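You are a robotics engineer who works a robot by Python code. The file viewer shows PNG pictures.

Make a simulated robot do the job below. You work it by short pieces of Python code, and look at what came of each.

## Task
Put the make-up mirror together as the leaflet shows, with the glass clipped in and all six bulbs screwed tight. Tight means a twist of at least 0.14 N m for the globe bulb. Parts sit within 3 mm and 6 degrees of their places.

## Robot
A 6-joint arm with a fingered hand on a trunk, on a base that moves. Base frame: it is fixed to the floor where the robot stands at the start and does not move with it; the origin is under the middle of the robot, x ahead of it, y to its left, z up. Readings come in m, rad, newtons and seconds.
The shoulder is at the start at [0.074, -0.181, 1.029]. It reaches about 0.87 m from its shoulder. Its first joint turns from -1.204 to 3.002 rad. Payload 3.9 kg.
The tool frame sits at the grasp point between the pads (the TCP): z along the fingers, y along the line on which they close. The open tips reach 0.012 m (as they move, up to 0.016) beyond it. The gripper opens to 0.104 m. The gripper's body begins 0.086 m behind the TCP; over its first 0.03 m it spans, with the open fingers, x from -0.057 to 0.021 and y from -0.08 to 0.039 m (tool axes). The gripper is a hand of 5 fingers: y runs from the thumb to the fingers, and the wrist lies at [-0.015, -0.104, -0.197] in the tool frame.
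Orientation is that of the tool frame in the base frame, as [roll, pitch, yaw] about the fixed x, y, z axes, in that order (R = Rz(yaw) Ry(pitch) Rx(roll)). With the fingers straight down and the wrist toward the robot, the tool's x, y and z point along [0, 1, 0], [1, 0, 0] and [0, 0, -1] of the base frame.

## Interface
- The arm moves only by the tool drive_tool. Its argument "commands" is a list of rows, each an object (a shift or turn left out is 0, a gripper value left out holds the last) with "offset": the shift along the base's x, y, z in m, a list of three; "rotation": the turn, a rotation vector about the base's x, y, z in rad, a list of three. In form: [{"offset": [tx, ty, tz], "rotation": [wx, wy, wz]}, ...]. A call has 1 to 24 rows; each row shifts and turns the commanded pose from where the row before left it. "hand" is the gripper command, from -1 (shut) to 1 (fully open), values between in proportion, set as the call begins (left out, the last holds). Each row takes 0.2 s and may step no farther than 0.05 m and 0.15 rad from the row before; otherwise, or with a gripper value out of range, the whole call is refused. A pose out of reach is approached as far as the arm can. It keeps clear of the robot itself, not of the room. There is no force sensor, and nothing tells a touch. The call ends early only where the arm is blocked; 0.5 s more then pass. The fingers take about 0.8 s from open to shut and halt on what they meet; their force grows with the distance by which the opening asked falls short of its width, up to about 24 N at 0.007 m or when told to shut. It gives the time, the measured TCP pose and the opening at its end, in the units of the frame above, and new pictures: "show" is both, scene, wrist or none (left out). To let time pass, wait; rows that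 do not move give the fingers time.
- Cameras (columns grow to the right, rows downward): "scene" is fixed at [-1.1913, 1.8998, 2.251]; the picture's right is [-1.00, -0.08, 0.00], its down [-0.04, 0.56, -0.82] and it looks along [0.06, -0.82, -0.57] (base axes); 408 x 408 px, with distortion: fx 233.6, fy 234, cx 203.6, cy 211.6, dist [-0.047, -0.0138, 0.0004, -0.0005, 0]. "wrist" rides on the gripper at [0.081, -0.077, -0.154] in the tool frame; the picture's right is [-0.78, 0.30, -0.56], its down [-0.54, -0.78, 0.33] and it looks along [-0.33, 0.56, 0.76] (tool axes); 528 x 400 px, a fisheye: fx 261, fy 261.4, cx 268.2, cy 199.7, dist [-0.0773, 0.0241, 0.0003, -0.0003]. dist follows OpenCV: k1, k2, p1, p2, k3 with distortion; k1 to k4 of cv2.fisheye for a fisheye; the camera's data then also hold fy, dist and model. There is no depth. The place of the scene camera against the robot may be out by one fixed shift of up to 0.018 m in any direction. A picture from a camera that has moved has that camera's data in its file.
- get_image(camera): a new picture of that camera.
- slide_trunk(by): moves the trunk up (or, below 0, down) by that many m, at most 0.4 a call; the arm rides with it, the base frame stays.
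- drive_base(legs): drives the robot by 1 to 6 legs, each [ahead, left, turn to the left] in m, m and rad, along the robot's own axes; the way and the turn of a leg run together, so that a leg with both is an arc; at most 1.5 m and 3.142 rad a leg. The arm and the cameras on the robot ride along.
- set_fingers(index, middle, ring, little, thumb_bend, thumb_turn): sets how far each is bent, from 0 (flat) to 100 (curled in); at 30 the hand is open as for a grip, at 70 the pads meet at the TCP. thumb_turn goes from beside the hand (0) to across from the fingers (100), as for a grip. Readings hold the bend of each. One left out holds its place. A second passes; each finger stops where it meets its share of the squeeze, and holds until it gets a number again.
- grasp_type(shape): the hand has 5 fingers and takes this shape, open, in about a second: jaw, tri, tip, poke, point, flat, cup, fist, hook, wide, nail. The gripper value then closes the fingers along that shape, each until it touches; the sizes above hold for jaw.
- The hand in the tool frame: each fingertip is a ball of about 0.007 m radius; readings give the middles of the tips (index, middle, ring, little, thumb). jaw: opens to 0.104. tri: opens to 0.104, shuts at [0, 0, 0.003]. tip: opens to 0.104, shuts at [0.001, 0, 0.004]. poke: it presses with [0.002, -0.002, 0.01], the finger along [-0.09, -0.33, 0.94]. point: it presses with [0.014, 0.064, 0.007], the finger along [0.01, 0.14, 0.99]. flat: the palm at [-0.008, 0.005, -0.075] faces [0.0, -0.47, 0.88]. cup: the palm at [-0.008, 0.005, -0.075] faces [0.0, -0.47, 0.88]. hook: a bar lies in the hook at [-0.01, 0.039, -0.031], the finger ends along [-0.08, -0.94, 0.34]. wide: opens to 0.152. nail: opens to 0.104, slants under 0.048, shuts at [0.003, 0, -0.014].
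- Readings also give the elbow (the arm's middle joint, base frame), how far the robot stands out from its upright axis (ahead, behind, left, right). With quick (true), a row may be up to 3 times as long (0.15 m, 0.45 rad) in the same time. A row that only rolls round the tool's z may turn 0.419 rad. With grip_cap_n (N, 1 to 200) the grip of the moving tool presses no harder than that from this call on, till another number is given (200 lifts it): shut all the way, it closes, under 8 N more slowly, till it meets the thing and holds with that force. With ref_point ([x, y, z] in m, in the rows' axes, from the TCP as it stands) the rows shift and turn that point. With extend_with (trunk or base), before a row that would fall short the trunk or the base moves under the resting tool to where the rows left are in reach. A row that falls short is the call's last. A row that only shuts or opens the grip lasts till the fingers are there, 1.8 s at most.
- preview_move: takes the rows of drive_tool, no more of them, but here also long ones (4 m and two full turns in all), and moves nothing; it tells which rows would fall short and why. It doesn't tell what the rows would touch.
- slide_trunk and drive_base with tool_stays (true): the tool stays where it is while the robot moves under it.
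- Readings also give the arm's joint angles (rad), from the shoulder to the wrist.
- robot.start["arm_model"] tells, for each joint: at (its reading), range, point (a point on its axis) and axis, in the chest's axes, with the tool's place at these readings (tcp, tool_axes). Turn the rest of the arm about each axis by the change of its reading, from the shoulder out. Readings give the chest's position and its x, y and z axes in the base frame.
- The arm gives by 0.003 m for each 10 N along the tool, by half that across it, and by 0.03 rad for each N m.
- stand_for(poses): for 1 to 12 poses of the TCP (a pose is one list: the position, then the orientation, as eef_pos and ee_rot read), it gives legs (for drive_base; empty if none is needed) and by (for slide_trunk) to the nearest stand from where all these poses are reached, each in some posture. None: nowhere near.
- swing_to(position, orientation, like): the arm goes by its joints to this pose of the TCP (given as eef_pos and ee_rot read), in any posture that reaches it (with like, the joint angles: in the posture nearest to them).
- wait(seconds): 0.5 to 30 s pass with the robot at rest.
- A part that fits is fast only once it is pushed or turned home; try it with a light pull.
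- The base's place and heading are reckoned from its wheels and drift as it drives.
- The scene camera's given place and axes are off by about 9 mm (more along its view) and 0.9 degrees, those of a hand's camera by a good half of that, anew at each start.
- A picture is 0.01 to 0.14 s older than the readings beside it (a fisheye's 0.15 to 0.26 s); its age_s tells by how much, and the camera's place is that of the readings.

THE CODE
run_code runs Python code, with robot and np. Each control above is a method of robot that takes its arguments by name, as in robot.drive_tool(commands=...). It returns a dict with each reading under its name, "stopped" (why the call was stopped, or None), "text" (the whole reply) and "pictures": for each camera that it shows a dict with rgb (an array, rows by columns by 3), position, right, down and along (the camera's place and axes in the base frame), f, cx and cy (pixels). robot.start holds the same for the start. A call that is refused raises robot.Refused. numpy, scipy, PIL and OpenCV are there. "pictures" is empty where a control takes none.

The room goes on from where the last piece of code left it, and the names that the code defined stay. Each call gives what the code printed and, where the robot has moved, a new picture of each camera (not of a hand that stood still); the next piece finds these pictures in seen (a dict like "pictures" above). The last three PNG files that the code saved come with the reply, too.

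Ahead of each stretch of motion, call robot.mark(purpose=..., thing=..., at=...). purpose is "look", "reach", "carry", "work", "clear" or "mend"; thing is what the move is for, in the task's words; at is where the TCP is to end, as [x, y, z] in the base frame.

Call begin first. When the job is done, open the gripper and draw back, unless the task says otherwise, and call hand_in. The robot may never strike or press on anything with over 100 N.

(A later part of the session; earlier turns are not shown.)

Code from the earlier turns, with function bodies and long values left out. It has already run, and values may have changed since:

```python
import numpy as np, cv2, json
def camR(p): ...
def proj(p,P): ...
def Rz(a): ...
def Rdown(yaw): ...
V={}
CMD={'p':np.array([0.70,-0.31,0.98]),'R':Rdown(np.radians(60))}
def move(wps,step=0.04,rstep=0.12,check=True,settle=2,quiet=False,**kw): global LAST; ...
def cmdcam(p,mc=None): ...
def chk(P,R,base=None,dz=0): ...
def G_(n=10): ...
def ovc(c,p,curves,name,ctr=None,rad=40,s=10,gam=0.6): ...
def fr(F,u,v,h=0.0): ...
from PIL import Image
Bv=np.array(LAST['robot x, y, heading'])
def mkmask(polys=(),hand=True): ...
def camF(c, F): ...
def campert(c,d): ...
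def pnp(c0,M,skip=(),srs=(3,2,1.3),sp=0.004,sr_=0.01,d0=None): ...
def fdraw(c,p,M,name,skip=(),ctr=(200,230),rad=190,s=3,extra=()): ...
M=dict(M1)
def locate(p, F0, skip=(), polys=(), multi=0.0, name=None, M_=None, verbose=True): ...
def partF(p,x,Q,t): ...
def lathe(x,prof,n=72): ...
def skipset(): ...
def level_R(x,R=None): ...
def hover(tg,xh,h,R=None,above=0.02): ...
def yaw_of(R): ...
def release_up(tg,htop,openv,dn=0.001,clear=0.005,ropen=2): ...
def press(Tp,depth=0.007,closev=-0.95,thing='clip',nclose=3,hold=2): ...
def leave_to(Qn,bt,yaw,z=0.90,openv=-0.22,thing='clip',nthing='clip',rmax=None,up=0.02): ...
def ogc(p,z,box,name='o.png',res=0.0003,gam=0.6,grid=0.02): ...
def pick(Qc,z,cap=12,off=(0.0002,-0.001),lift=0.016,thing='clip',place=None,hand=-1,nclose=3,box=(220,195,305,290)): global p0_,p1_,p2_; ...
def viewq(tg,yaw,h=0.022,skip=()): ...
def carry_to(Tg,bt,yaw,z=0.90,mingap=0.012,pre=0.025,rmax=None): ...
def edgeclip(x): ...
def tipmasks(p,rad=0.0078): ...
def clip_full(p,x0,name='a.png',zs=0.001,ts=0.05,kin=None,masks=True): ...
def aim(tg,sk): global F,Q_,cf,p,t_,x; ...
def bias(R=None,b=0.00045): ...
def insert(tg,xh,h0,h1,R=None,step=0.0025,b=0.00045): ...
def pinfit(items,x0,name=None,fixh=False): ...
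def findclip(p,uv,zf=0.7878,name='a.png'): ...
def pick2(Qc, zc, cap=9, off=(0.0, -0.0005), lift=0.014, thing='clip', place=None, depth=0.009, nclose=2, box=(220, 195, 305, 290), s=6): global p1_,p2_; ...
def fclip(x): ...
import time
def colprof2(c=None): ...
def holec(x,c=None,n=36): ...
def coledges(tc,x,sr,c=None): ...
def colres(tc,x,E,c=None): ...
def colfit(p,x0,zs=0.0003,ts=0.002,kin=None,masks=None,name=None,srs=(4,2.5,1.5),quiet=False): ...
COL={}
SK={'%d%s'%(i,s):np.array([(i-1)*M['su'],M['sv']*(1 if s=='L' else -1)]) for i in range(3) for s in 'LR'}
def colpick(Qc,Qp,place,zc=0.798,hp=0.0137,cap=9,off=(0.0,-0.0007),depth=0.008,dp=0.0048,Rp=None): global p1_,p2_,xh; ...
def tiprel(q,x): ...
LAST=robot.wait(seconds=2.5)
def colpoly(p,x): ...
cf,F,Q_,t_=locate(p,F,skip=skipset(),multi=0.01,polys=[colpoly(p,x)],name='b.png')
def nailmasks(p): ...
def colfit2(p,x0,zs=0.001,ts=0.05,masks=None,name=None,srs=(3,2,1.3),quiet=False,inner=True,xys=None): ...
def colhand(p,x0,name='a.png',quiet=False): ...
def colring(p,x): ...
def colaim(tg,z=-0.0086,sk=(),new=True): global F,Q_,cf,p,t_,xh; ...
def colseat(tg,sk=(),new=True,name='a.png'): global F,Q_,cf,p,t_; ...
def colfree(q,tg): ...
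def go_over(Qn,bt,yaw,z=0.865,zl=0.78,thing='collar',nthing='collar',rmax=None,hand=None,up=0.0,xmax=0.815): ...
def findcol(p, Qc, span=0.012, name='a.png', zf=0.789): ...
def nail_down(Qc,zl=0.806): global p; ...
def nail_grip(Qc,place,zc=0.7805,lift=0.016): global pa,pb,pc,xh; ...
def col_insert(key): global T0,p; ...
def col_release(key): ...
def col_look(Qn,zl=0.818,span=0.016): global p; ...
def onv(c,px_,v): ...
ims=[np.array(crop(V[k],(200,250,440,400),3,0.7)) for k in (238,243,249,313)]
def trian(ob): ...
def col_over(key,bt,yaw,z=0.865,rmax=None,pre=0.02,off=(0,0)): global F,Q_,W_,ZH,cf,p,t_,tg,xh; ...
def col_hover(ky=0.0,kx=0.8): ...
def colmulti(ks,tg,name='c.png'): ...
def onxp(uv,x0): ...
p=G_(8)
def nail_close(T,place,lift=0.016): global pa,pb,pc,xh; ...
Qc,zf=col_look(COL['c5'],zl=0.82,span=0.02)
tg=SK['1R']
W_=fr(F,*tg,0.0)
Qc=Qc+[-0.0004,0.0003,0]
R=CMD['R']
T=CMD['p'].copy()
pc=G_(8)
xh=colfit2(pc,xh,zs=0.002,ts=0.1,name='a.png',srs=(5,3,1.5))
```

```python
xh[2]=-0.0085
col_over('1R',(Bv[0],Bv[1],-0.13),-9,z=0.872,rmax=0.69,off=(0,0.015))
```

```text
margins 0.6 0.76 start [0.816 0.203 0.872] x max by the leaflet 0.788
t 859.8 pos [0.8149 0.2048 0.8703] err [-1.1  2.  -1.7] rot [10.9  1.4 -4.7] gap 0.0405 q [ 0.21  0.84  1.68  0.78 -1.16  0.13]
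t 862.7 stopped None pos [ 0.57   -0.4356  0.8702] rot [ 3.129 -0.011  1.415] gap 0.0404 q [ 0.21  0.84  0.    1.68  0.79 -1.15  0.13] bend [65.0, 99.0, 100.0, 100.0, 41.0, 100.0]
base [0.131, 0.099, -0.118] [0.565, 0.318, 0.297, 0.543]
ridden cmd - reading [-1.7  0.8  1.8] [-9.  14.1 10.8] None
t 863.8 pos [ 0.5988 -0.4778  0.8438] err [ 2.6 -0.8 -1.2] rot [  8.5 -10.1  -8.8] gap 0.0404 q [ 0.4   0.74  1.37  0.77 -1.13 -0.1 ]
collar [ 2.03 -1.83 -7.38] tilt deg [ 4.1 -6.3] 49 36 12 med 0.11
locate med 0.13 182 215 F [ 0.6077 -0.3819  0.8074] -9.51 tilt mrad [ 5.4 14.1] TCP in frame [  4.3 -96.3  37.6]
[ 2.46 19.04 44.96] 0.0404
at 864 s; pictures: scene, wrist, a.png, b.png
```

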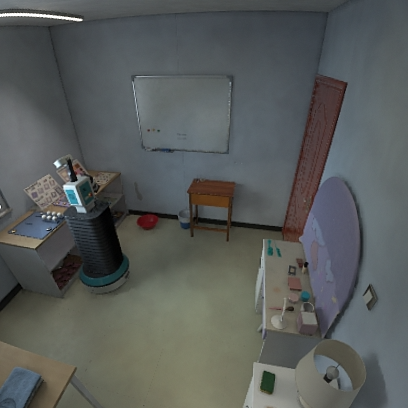

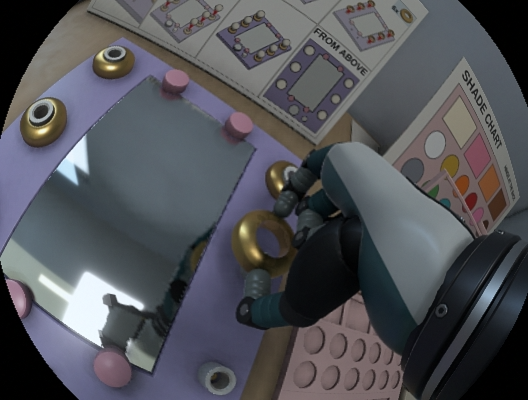

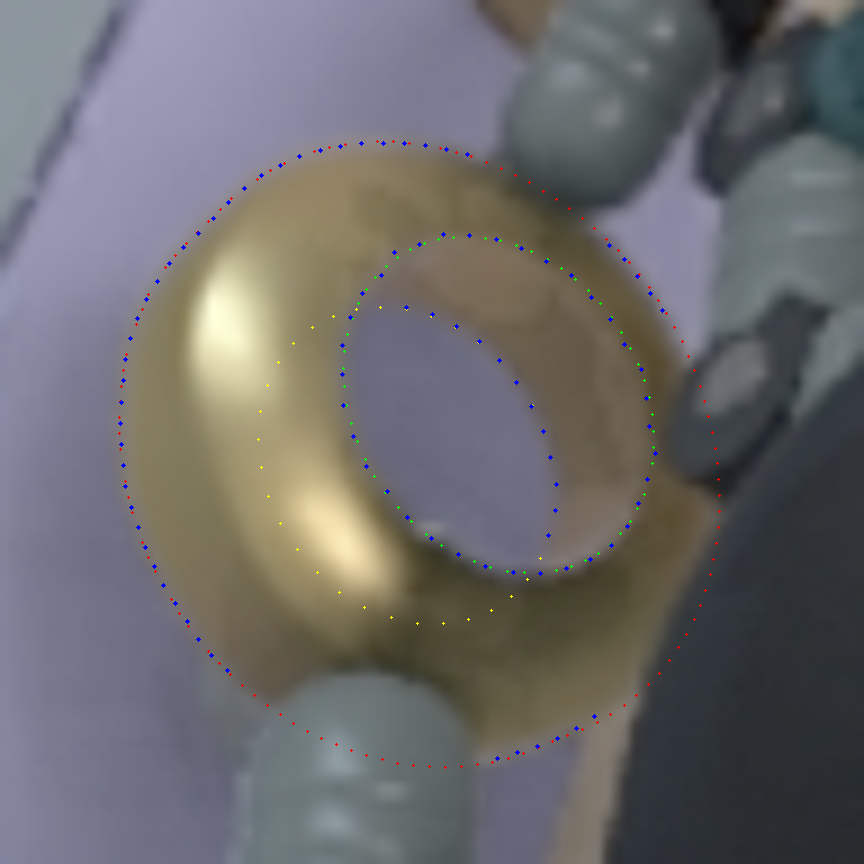

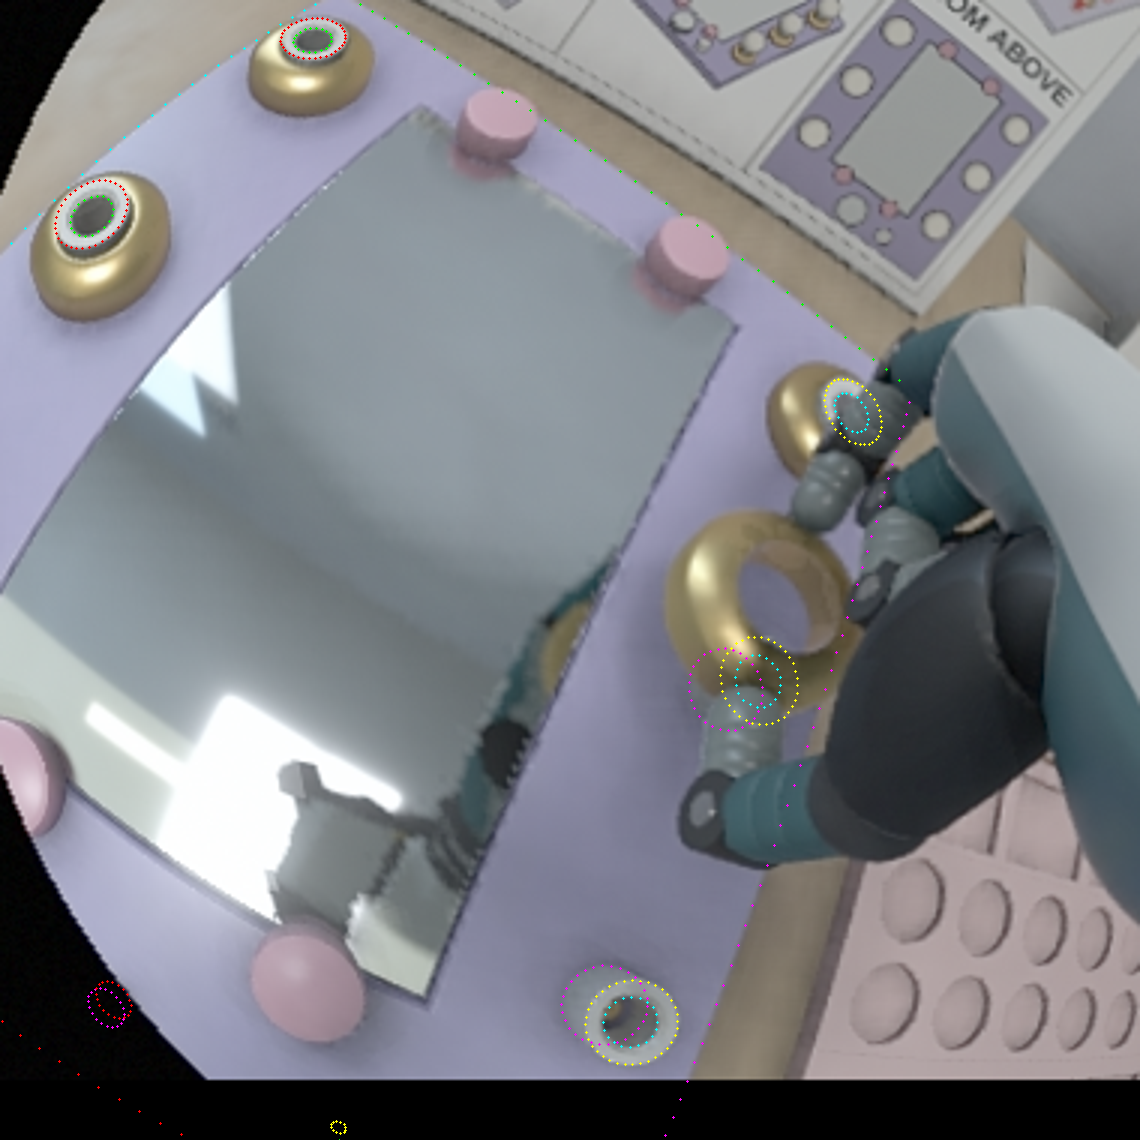

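```python
xf=colfit2(p,xh,zs=0.002,ts=0.1); ZH=xf[2]+0.0004; xh=colfit2(p,np.r_[xh[:2],ZH,xh[3:]],zs=0.00005,ts=0.1)
col_hover(ky=0.4)
o=col_insert('1R')
if abs(o[2]-0.010)<0.0025 and np.linalg.norm(o[:2])<0.002 and colfit2.med<0.15 and abs(xh[4]+0.04)<0.22: col_release('1R')
```

```text
collar [ 1.62 -1.26 -6.4 ] tilt deg [ 3.6 -6.4] 50 33 12 med 0.08
collar [ 1.45 -1.05 -6.01] tilt deg [ 3.4 -6.5] 50 33 12 med 0.09
t 865.1 pos [ 0.5931 -0.4951  0.8215] err [ 2.9 -0.1 -1.7] rot [ 8.4 -6.7 -9.9] gap 0.0404 q [ 0.37  0.76  1.3   0.85 -1.   -0.17]
collar [ 1.47 -1.09 -6.  ] tilt deg [ 3.1 -6.2] 50 28 12 med 0.07
locate med 0.09 203 231 F [ 0.6076 -0.3818  0.8074] -9.5 tilt mrad [ 5.5 10.9] TCP in frame [   1.4 -114.7   15.9]
collar - socket [-0.03  0.01 21.83] 0.0404
t 867.3 pos [ 0.5929 -0.4943  0.8096] err [ 2.8  1.  -1.8] rot [11.  -9.1 -8. ] gap 0.0404 q [ 0.38  0.74  1.26  0.85 -0.98 -0.2 ]
collar [ 1.72 -1.23 -6.  ] tilt deg [ 3.7 -4.6] 50 25 0 med 0.07
locate med 0.16 182 213 F [ 0.608  -0.3812  0.8071] -9.49 tilt mrad [ 5.6 11.8] TCP in frame [   1.1 -115.5    4.3]
collar - socket [-0.46 -0.49 10.29] 0.0404
t 870.5 pos [ 0.5925 -0.4949  0.8255] err [ 2.2  0.2 -3.6] rot [11.4 -7.1 -9. ] gap 0.0487 q [ 0.37  0.77  1.31  0.85 -1.01 -0.16]
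locate med 0.1 204 234 F [ 0.6085 -0.3812  0.8083] -9.52 tilt mrad [ 5.2 12.8] TCP in frame [   0.8 -115.6   20.8]
if down [ 0.04 -1.23  0.01] 0.28 if centred [-0.23 -0.18  1.91] 0.32
at 871 s; pictures: scene, wrist, b.png, a.png
```

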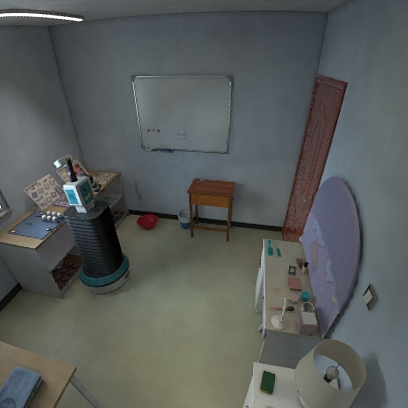

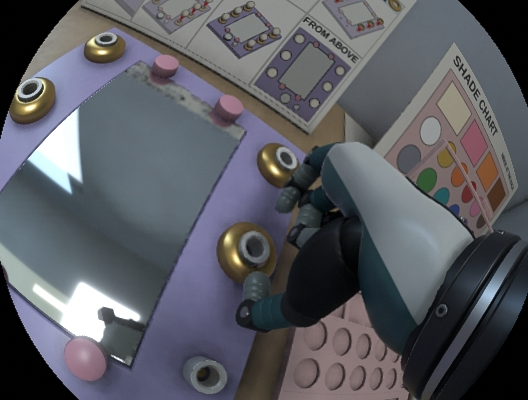

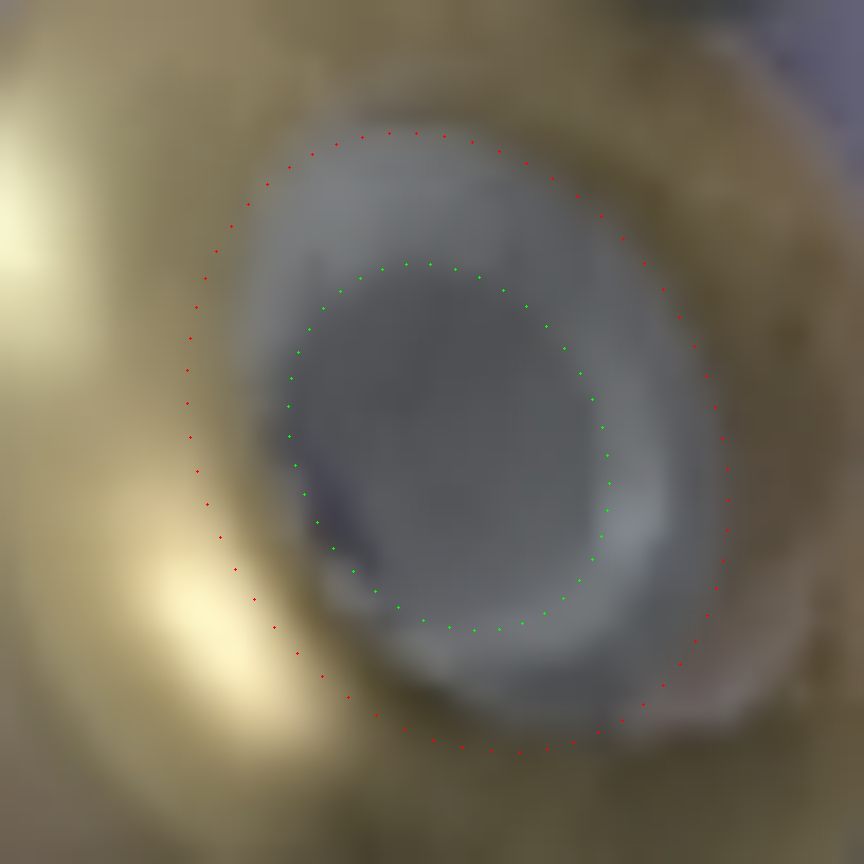

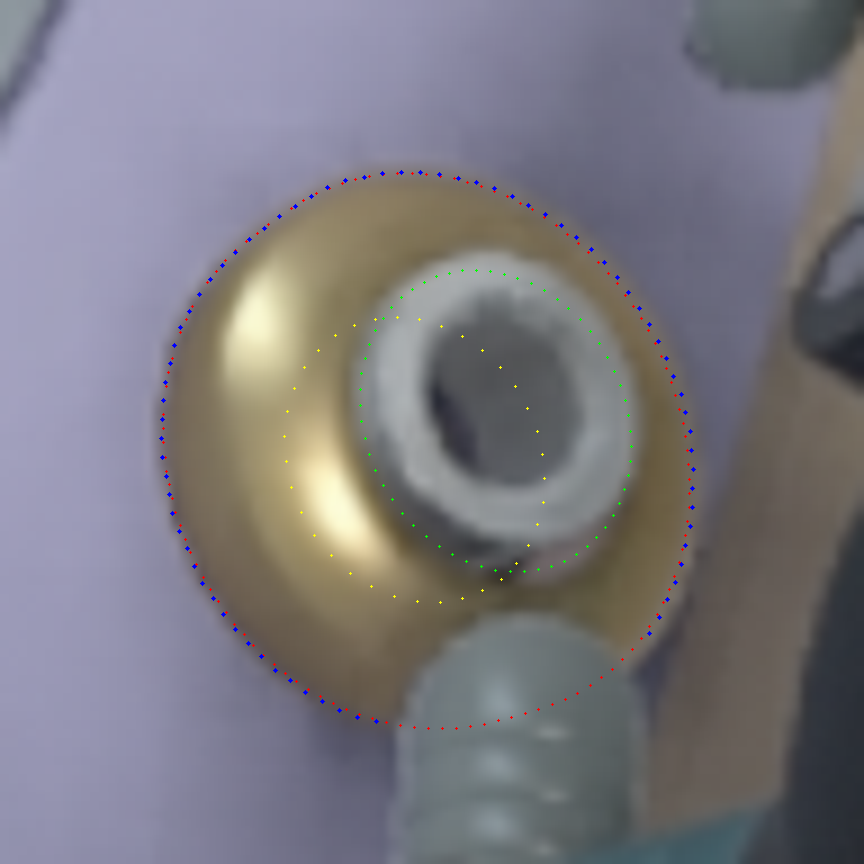

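```python
go_over(COL['c6'],(0.135,0.10,0.97),10,z=0.872,up=0.01,rmax=0.69)
Qc,zf=col_look(COL['c6'],zl=0.82,span=0.016); ogc(p,0.790,(0.80,1.0,0.12,0.32),'o.png',res=0.0003)
```

```text
margins 0.57 0.44 start [ 0.549 -0.45   0.872] x max by the leaflet 0.788
t 875.8 stopped None pos [0.8204 0.2    0.8705] rot [ 3.133 -0.007  1.71 ] gap 0.0487 q [ 0.24  0.65  0.    1.71  0.17 -1.44  0.85] bend [61.0, 93.0, 95.0, 96.0, 39.0, 100.0]
base [0.1354, 0.0984, 0.949] [0.535, 0.306, 0.284, 0.556]
ridden cmd - reading [-2.5 -0.4  1.5] [-8.2  7.5 14.4] None
collar [ 1.5  -2.24 31.03] tilt deg [-0.1 -0.1] 75 36 0 med 0.11
score 0.98 [0.9062 0.2315 0.789 ]
collar [ 1.44 -2.2  31.2 ] tilt deg [-0.1 -0.1] 75 36 0 med 0.11
free z 0.7888 z err -1.4
at 878 s; pictures: scene, wrist, a.png, o.png
```

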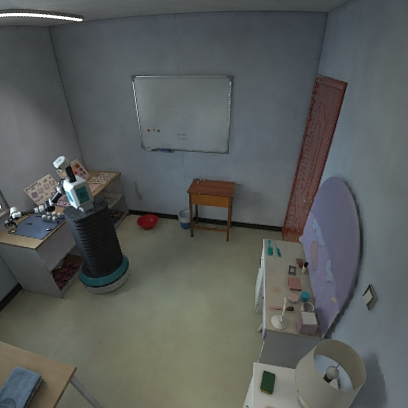

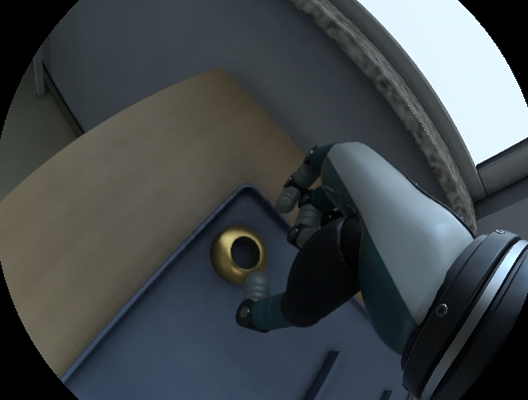

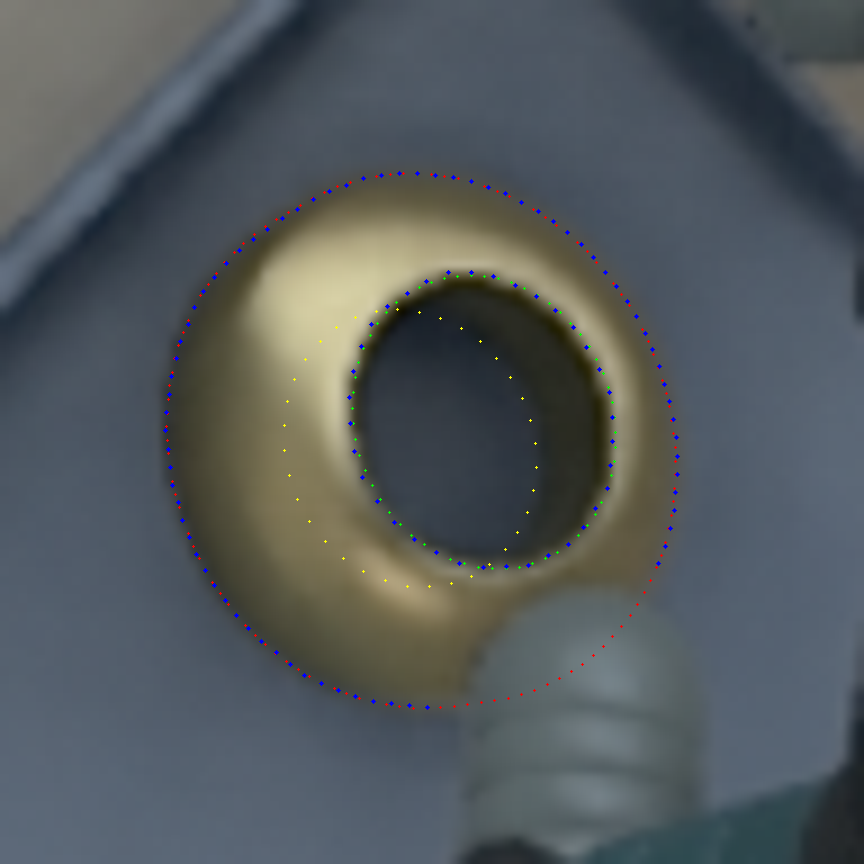

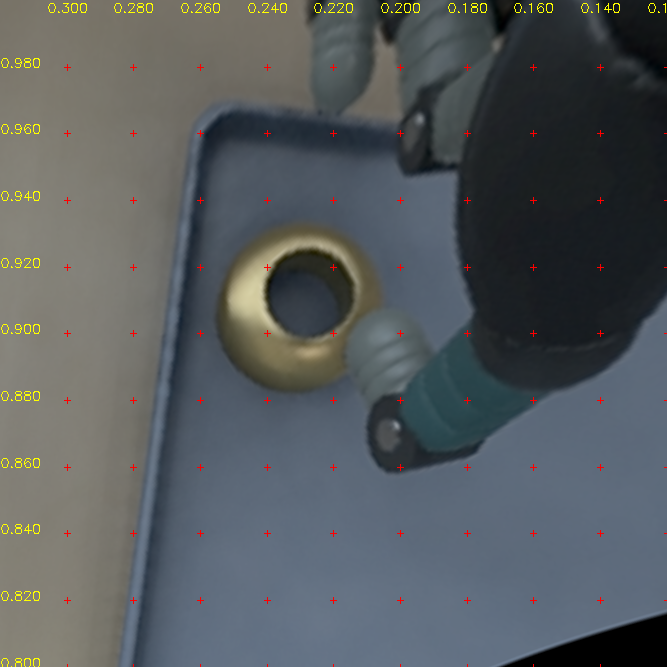

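```python
tg=SK['0R']; W_=fr(F,*tg,0.0)
R=CMD['R']; move([(np.r_[Qc[:2]-0.001*R[:2,0],0.803],R,0.019)],settle=0,quiet=True)
nail_grip(Qc,W_-[0,0,0.008],zc=zf-0.0107)
```

```text
t 881.4 pos [0.9093 0.2329 0.7775] err [ 2.9  2.4 -0.6] rot [  9.5  -9.3 -15.4] gap 0.0431 q [ 0.59  0.48  0.94  0.02 -0.98  0.65]
t 882.3 pos [0.9077 0.232  0.7942] err [1.3 1.5 0.1] rot [  9.2  -7.3 -15.4] gap 0.0431 q [ 0.58  0.49  1.    0.04 -1.04  0.65]
collar [  1.02   0.09 -10.17] tilt deg [ 0.2 -1.6] 45 24 12 med 0.12
[[1.5, 29.3, -13.8], [0.9, -28.8, -14.6]]
at 882 s; pictures: scene, wrist, a.png, c.png
```

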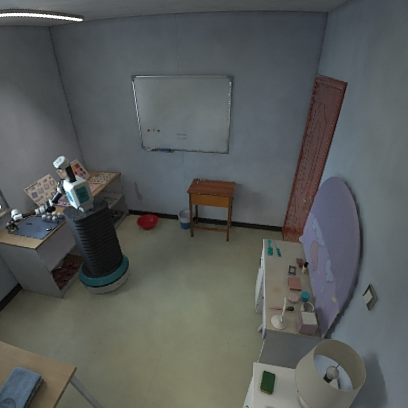

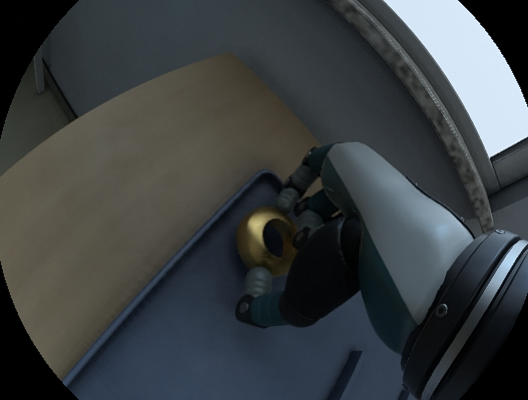

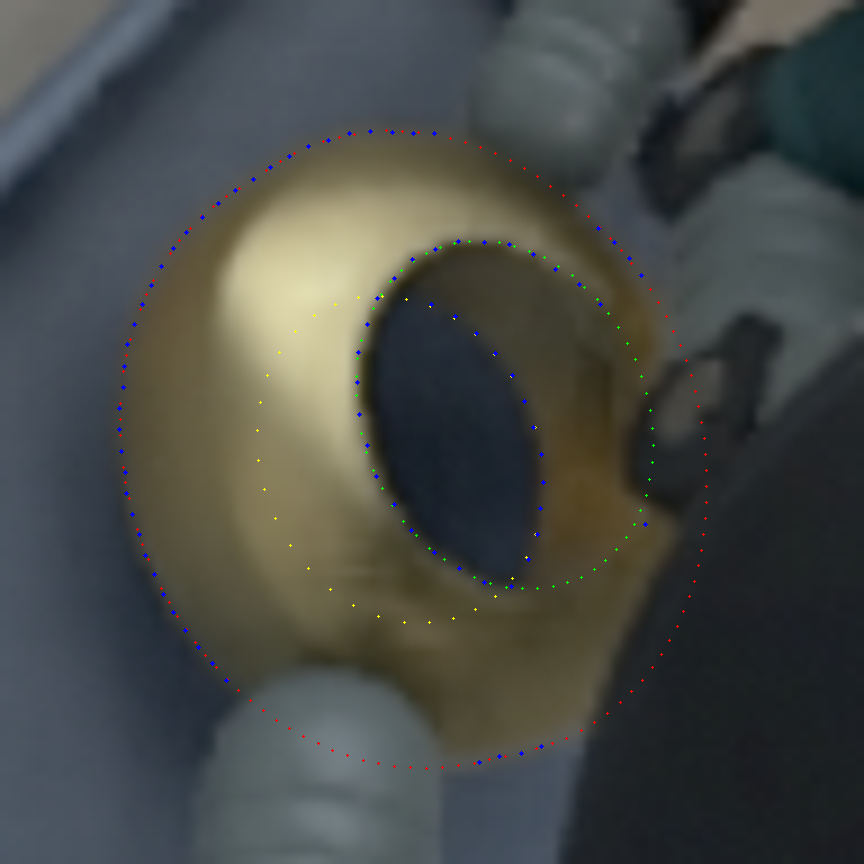

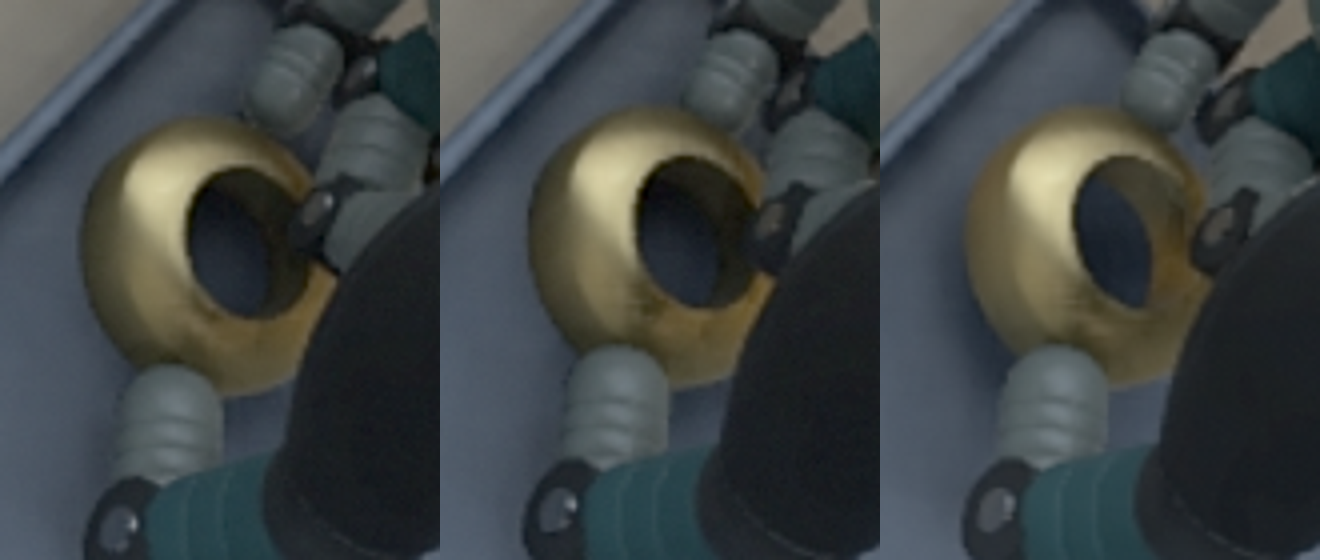

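```python
col_over('0R',(Bv[0],Bv[1],-0.27),-9,z=0.872,rmax=0.69)
```

```text
margins 0.62 0.71 start [0.799 0.236 0.872] x max by the leaflet 0.786
t 884.9 pos [0.8016 0.2364 0.8721] err [2.6 0.  0.1] rot [ 16.8   2.  -18.8] gap 0.043 q [ 0.22  0.83  1.69  0.86 -1.17 -0.01]
t 888.4 stopped None pos [ 0.4905 -0.4799  0.8718] rot [ 3.13  -0.01   1.389] gap 0.043 q [ 0.22  0.83  0.    1.69  0.86 -1.17 -0.01] bend [64.0, 100.0, 100.0, 100.0, 42.0, 100.0]
base [0.1381, 0.0989, -0.278] [0.568, 0.313, 0.291, 0.526]
ridden cmd - reading [1.2 0.5 0.2] [-7.8 13.1 16.8] None
t 890.2 pos [ 0.4934 -0.4755  0.8442] err [-0.2  1.5 -0.8] rot [  7.5 -16.  -15.8] gap 0.042 q [ 0.22  0.78  1.63  0.83 -1.14 -0.06]
collar [ 0.13  0.15 -9.08] tilt deg [-2.9 -2.3] 36 26 4 med 0.13
locate med 0.38 148 286 F [ 0.6015 -0.3815  0.8075] -10.56 tilt mrad [-6.9  8.9] TCP in frame [ -88.3 -113.9   37.5]
[ 9.42 -0.4  46.61] 0.042
at 890 s; pictures: scene, wrist, a.png, b.png
```

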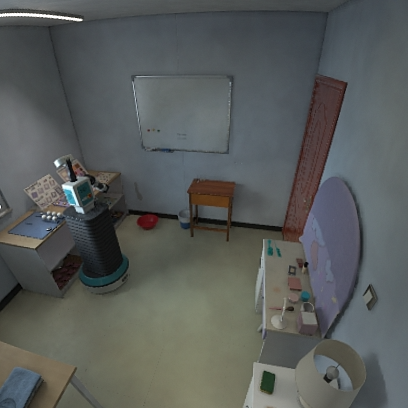

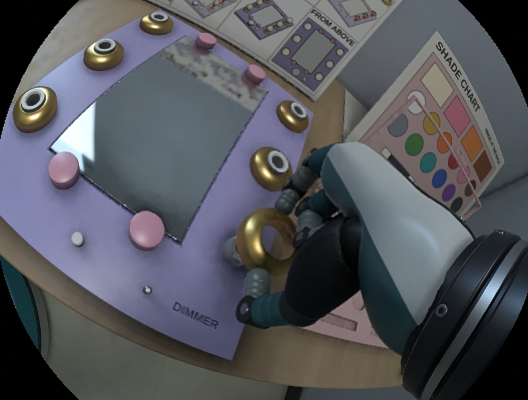

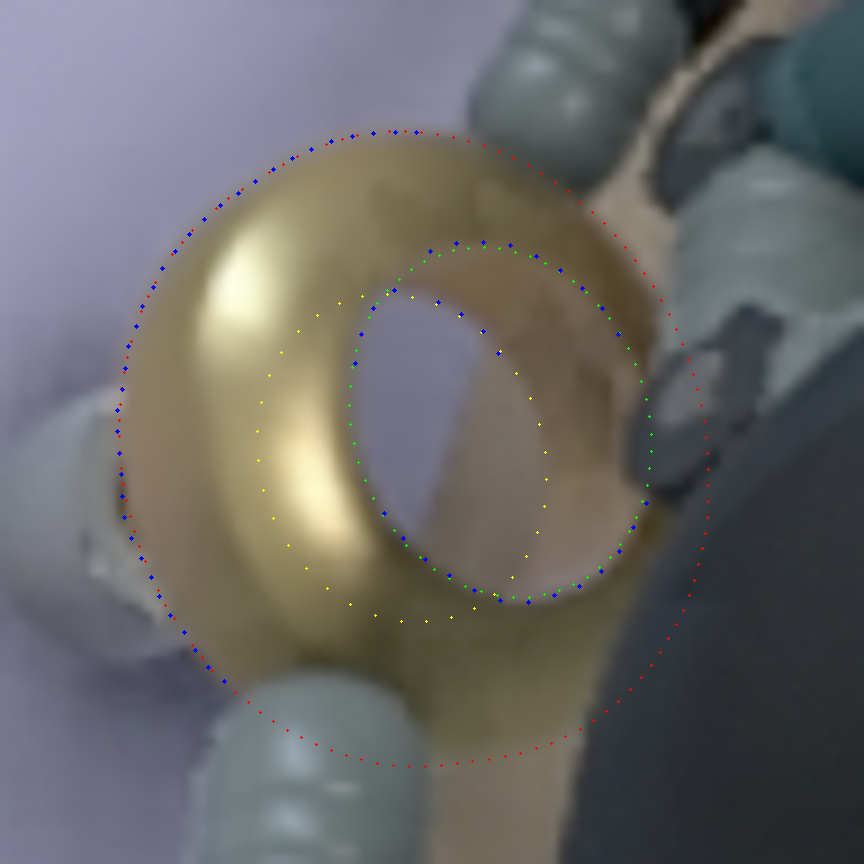

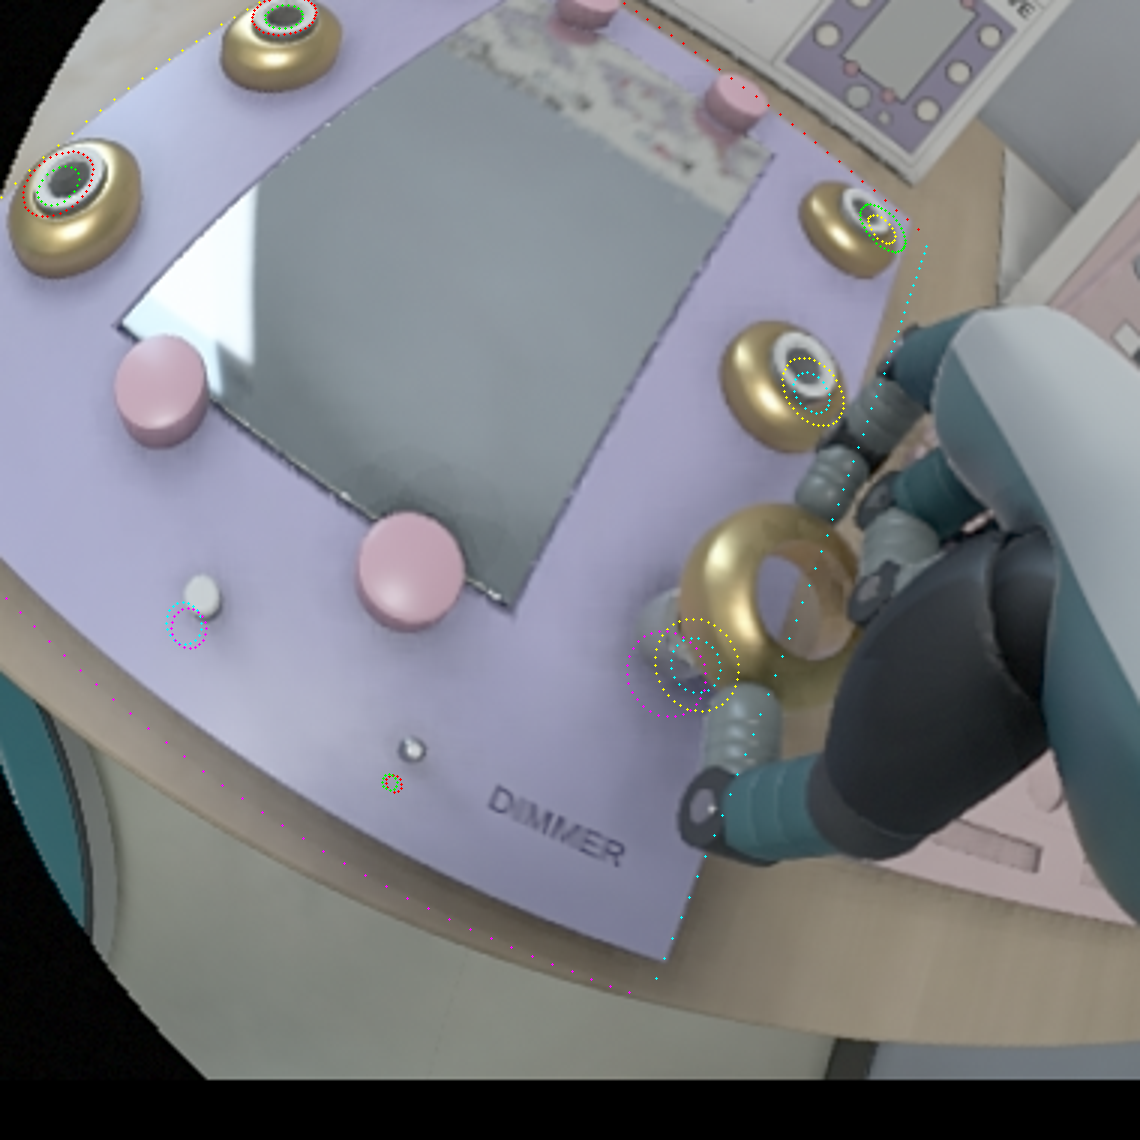

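```python
def locate_r(p,F0,skip=(),polys=(),span=0.012,step=0.004,name='b.png'):
    best_=None
    for a in np.arange(-span,span+1e-6,step):
        for b in np.arange(-span,span+1e-6,step):
            c0=camF(cmdcam(p),F0+[a,b,0,0]); c0['mask']=mkmask(polys)
            try: d,med,ni,n=pnp(c0,M,skip,srs=(4,2.5,1.5),sr_=0.02)
            except Exception: continue
            if best_ is None or ni>best_[0]: best_=(ni,campert(c0,d))
    cc=cmdcam(p); c0=best_[1]; d,med,ni,n=pnp(c0,M,skip); cf=campert(c0,d)
    Q=camR(cc)@camR(cf).T; t=cc['position']-Q@cf['position']
    Xt=Q.T@(p['cp']-t); yaw=np.arctan2(Q[1,0],Q[0,0]); Xa=np.r_[Xt[:2],0]; Fo=np.r_[(Q@Xa+t)-Rz(yaw)@Xa,yaw]
    print('locate_r med',round(med,2),ni,n,'F',np.round(Fo[:3],4),round(np.degrees(yaw),2),'tilt mrad',np.round(Q[:2,2]*1000,1),'TCP in frame',np.round(Xt*1000,1))
    if name: fdraw(cf,p,M,name,skip)
    return cf,Fo,Q,t
t0=time.time()
cf,F,Q_,t_=locate_r(p,np.array([0.610,-0.381,0.8075,np.radians(-9.5)]),skipset(),[colpoly(p,xh)]+nailmasks(p)); print(time.time()-t0)
print(np.round((partF(p,xh,Q_,t_)-np.r_[tg,0])*1000,2))
```

```text
locate_r med 0.18 336 408 F [ 0.6102 -0.3786  0.8049] -8.92 tilt mrad [10.4  9.1] TCP in frame [-100.3 -115.7   40.1]
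34.58158016204834
[-2.77 -2.26 49.15]
at 890 s; pictures: b.png
```

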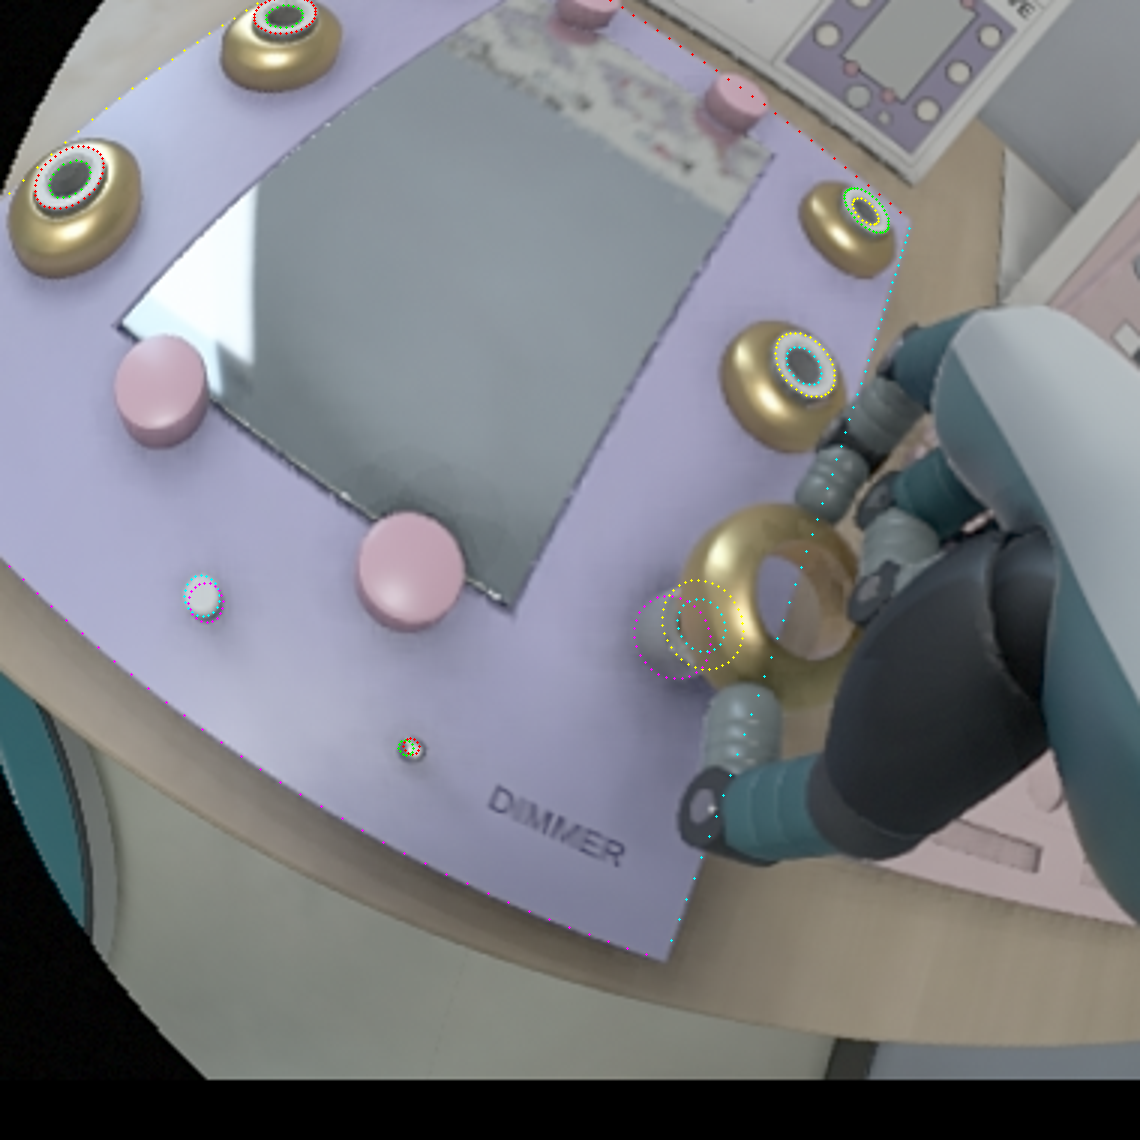

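```python
PEGV=[(p,cf)]
col_hover(kx=0.5); PEGV.append((p,cf))
o=col_insert('0R'); PEGV.append((p,cf))
if abs(o[2]-0.010)<0.0025 and np.linalg.norm(o[:2])<0.002 and colfit2.med<0.17 and abs(xh[4]+0.04)<0.22: col_release('0R'); PEGV.append((p,cf))
```

```text
t 891.2 pos [ 0.4961 -0.475   0.8154] err [-0.   0.5 -1.9] rot [  2.9 -16.5 -16.5] gap 0.042 q [ 0.24  0.7   1.57  0.77 -1.14 -0.12]
collar [ 0.    0.19 -9.08] tilt deg [-3.4 -2.7] 44 17 12 med 0.08
locate med 0.18 254 293 F [ 0.6118 -0.3783  0.8065] -8.94 tilt mrad [14.5  6.7] TCP in frame [ -99.3 -114.1   10.8]
collar - socket [-1.45 -0.59 19.86] 0.042
t 893.1 pos [ 0.4968 -0.4744  0.8062] err [-0.6  0.9 -1.2] rot [  2.9 -16.5 -16.5] gap 0.042 q [ 0.25  0.68  1.54  0.76 -1.12 -0.14]
collar [ 0.11 -0.01 -9.08] tilt deg [-2.3 -2.1] 44 18 0 med 0.07
locate med 0.18 230 278 F [ 0.6124 -0.3786  0.8066] -8.92 tilt mrad [15.1  5.8] TCP in frame [ -98.7 -113.4    0.8]
collar - socket [-1.07  0.23  9.88] 0.042
t 896.5 pos [ 0.4974 -0.4761  0.8239] err [-0.4 -0.6 -1.6] rot [  7.1 -16.2 -14.6] gap 0.048 q [ 0.26  0.71  1.58  0.78 -1.16 -0.11]
locate med 0.16 266 315 F [ 0.6113 -0.3779  0.8063] -8.93 tilt mrad [12.1  7.8] TCP in frame [ -97.2 -114.3   19.2]
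if down [ 1.41 -1.    0.02] 0.33 if centred [0.01 0.01 2.54] 0.08
at 897 s; pictures: scene, wrist, b.png, a.png
```

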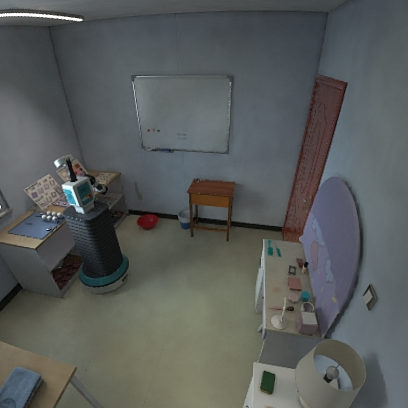

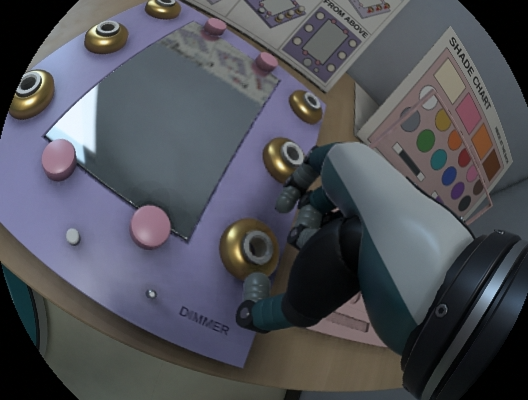

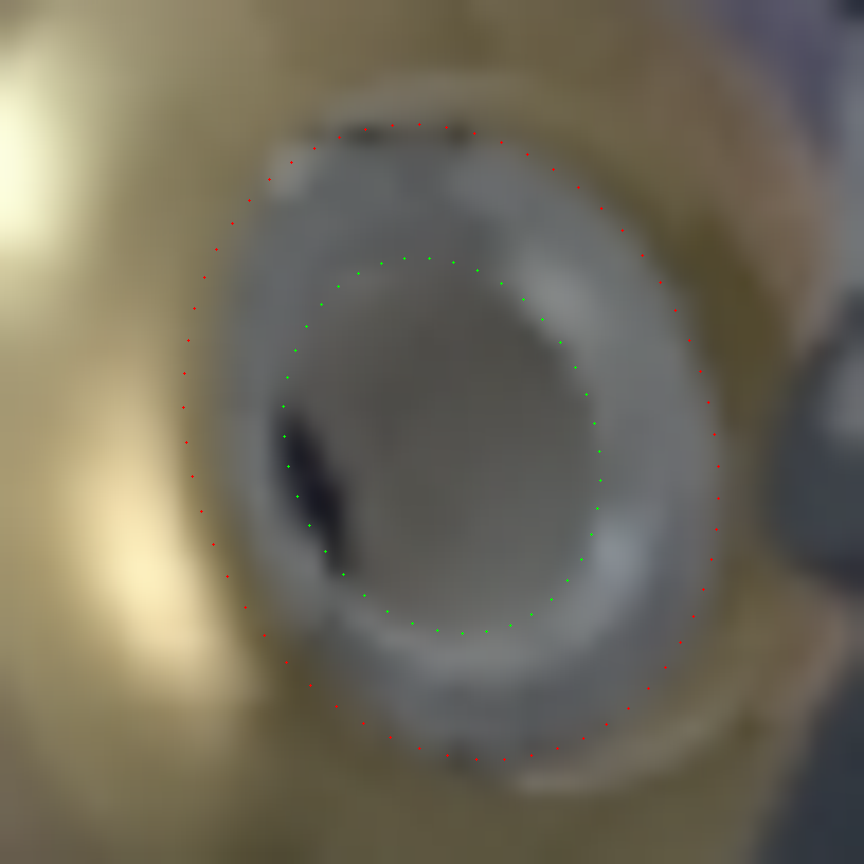

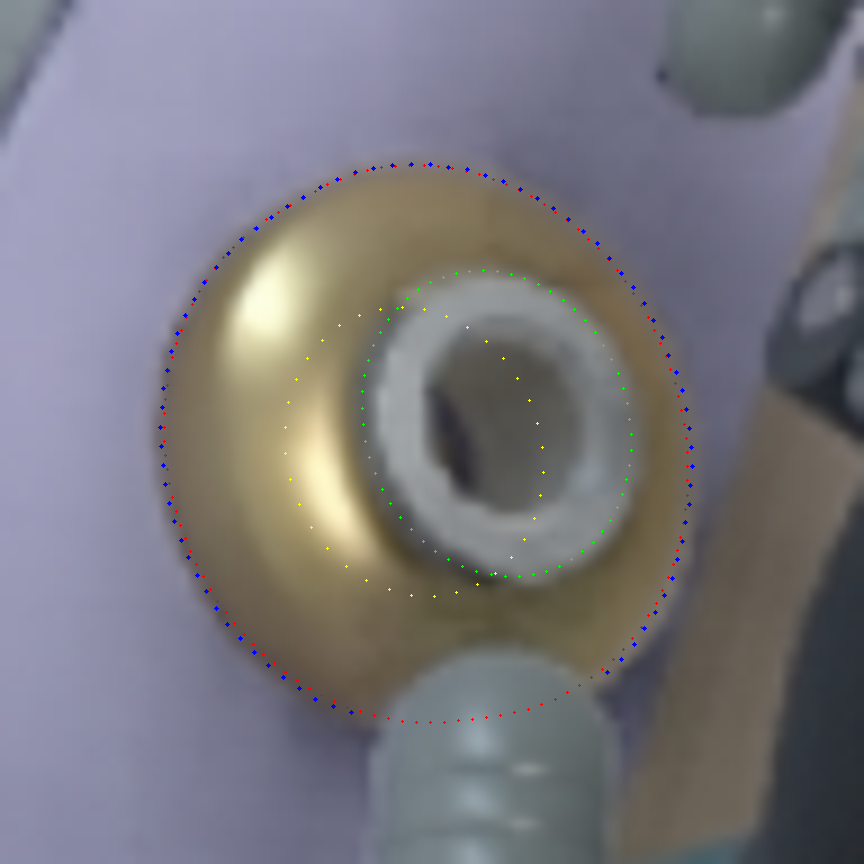

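```python
print([(k,np.round(V[k]['cp'],3).tolist()) for k in sorted(V)[-30:]])
its=[c for q,c in PEGV]
for k in sorted(V)[-30:]:
    q=V[k]
    if np.linalg.norm(q['cp'][:2]-[0.533,-0.254])<0.012:
        its.append(locate(q,np.array([0.612,-0.3797,0.807,np.radians(-9.3)]),skip=('pNL','pNR','pFL','pFR','s2Lb','s1Lb','s2Rb','s0L','peg'),polys=nailmasks(q)+[np.array([(222,205),(300,205),(300,280),(222,280)])])[0])
print(pinfit(its,[M['shu'],0,0.0072,0.0047,0.0047],name=None))
print(pinfit(its,[-0.160,-0.061,0.008,0.0022,0.003],name=None))
ims=[]
for u,v in ((M['shu'],0),(-0.160,-0.061)):
    ims.append(np.hstack([np.array(ovc(c,c,[np.array([[u,v,0.0],[u,v,0.007]])],None,rad=12,s=8,gam=0.8)) for c in its]))
Image.fromarray(np.vstack(ims)).save('c.png')
```

```text
[(362, [0.744, -0.053, 0.822]), (363, [0.741, -0.051, 0.778]), (364, [0.741, -0.051, 0.778]), (365, [0.741, -0.051, 0.794]), (366, [0.782, 0.025, 0.782]), (367, [0.782, 0.025, 0.782]), (368, [0.782, 0.025, 0.779]), (369, [0.782, 0.025, 0.779]), (370, [0.782, 0.025, 0.795]), (371, [0.529, -0.258, 0.845]), (372, [0.534, -0.254, 0.82]), (373, [0.535, -0.253, 0.807]), (374, [0.535, -0.253, 0.825]), (375, [0.836, 0.247, 0.82]), (376, [0.84, 0.247, 0.781]), (377, [0.84, 0.247, 0.781]), (378, [0.84, 0.247, 0.797]), (379, [0.84, 0.247, 0.796]), (380, [0.596, -0.477, 0.845]), (381, [0.59, -0.495, 0.823]), (382, [0.59, -0.495, 0.811]), (383, [0.59, -0.495, 0.829]), (384, [0.909, 0.23, 0.82]), (385, [0.906, 0.231, 0.778]), (386, [0.906, 0.231, 0.778]), (387, [0.906, 0.231, 0.794]), (388, [0.494, -0.477, 0.845]), (389, [0.496, -0.476, 0.817]), (390, [0.497, -0.475, 0.807]), (391, [0.498, -0.476, 0.826])]
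locate med 0.17 194 230 F [ 0.6114 -0.3801  0.8075] -9.45 tilt mrad [12.6 11.2] TCP in frame [-101.3  106.7   37.5]
locate med 0.16 168 195 F [ 0.6125 -0.3795  0.8061] -9.31 tilt mrad [10.1 16.4] TCP in frame [-98.  111.3  13.8]
locate med 0.08 145 164 F [ 0.6132 -0.3797  0.806 ] -9.27 tilt mrad [ 9.3 15.9] TCP in frame [-97.9 112.1   1.3]
locate med 0.14 176 199 F [ 0.6121 -0.3799  0.8068] -9.29 tilt mrad [10.3 16.6] TCP in frame [-97.  112.3  18.5]
[-157.46    0.01    7.27    4.55    4.78]
Traceback (most recent call last):
  File "code515", line 8, in <module>
    print(pinfit(its,[-0.160,-0.061,0.008,0.0022,0.003],name=None))
          ~~~~~~^^^^^^^^^^^^^^^^^^^^^^^^^^^^^^^^^^^^^^^^^^^^^^^^^^
  File "code427", line 7, in pinfit
    s=least_squares(lambda x: np.concatenate([rob(fres(c,cur(x),e)/0.25) for c,e in zip(items,E)]+[[(x[2]-x0[2])/(1e-5 if fixh else 0.001)]]),x,x_scale=0.001); x=s.x
  File "code427", line 7, in <lambda>
    s=least_squares(lambda x: np.concatenate([rob(fres(c,cur(x),e)/0.25) for c,e in zip(items,E)]+[[(x[2]-x0[2])/(1e-5 if fixh else 0.001)]]),x,x_scale=0.001); x=s.x
                                                  ~~~~^^^^^^^^^^^^
  File "code378", line 44, in fres
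    X=np.concatenate([cur[k][1][E[k][0]] for k in idx]); e=np.concatenate([E[k][1] for k in idx]); n=np.concatenate([E[k][2] for k in idx])
ValueError: need at least one array to concatenate
at 897 s; pictures: none, as the robot has not moved
```

```python
ok=[c for c in its if 8<proj(c,np.array([[-0.160,-0.061,0.005]]))[0,1]<398]
for k in (269,273,282,284):
    q=V[k]; ok.append(locate(q,np.array([0.6145,-0.386,0.806,-0.176]),skip=('pNL','pNR','peg'),multi=0.005,polys=[np.array([(222,205),(300,205),(300,280),(222,280)])])[0])
ok=[c for c in ok if 8<proj(c,np.array([[-0.160,-0.061,0.005]]))[0,1]<398]
print(len(ok),[np.round(c['position'],3).tolist() for c in ok])
ims=[np.array(ovc(c,c,[np.array([[-0.160,-0.061,0.0],[-0.160,-0.061,0.005],[-0.160,-0.061,0.01]])],None,rad=11,s=16,gam=0.9)) for c in ok]
while len(ims)%4: ims.append(ims[0]*0)
Image.fromarray(np.vstack([np.hstack(ims[i:i+4]) for i in range(0,len(ims),4)])).save('c.png')
```

```text
locate med 0.1 398 433 F [ 0.6122 -0.3869  0.8073] -9.34 tilt mrad [-0.8 -0.3] TCP in frame [-120.1   42.9   21. ]
locate med 0.08 400 438 F [ 0.6136 -0.3878  0.8062] -9.36 tilt mrad [ 0.8 -1.2] TCP in frame [-122.5   42.3   31.3]
locate med 0.09 468 502 F [ 0.6123 -0.3831  0.8063] -9.37 tilt mrad [ 4.5 -3.1] TCP in frame [-121.1  -41.8   21.7]
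locate med 0.09 495 527 F [ 0.6131 -0.3832  0.8058] -9.42 tilt mrad [ 1.6 -1. ] TCP in frame [-123.5  -42.1   28.1]
9 [[-0.177, -0.045, 0.191], [-0.172, -0.041, 0.162], [-0.171, -0.04, 0.152], [-0.169, -0.041, 0.171], [-0.194, 0.156, 0.188], [-0.169, 0.135, 0.172], [-0.171, 0.135, 0.182], [-0.143, 0.066, 0.168], [-0.153, 0.058, 0.179]]
at 897 s; pictures: c.png
```

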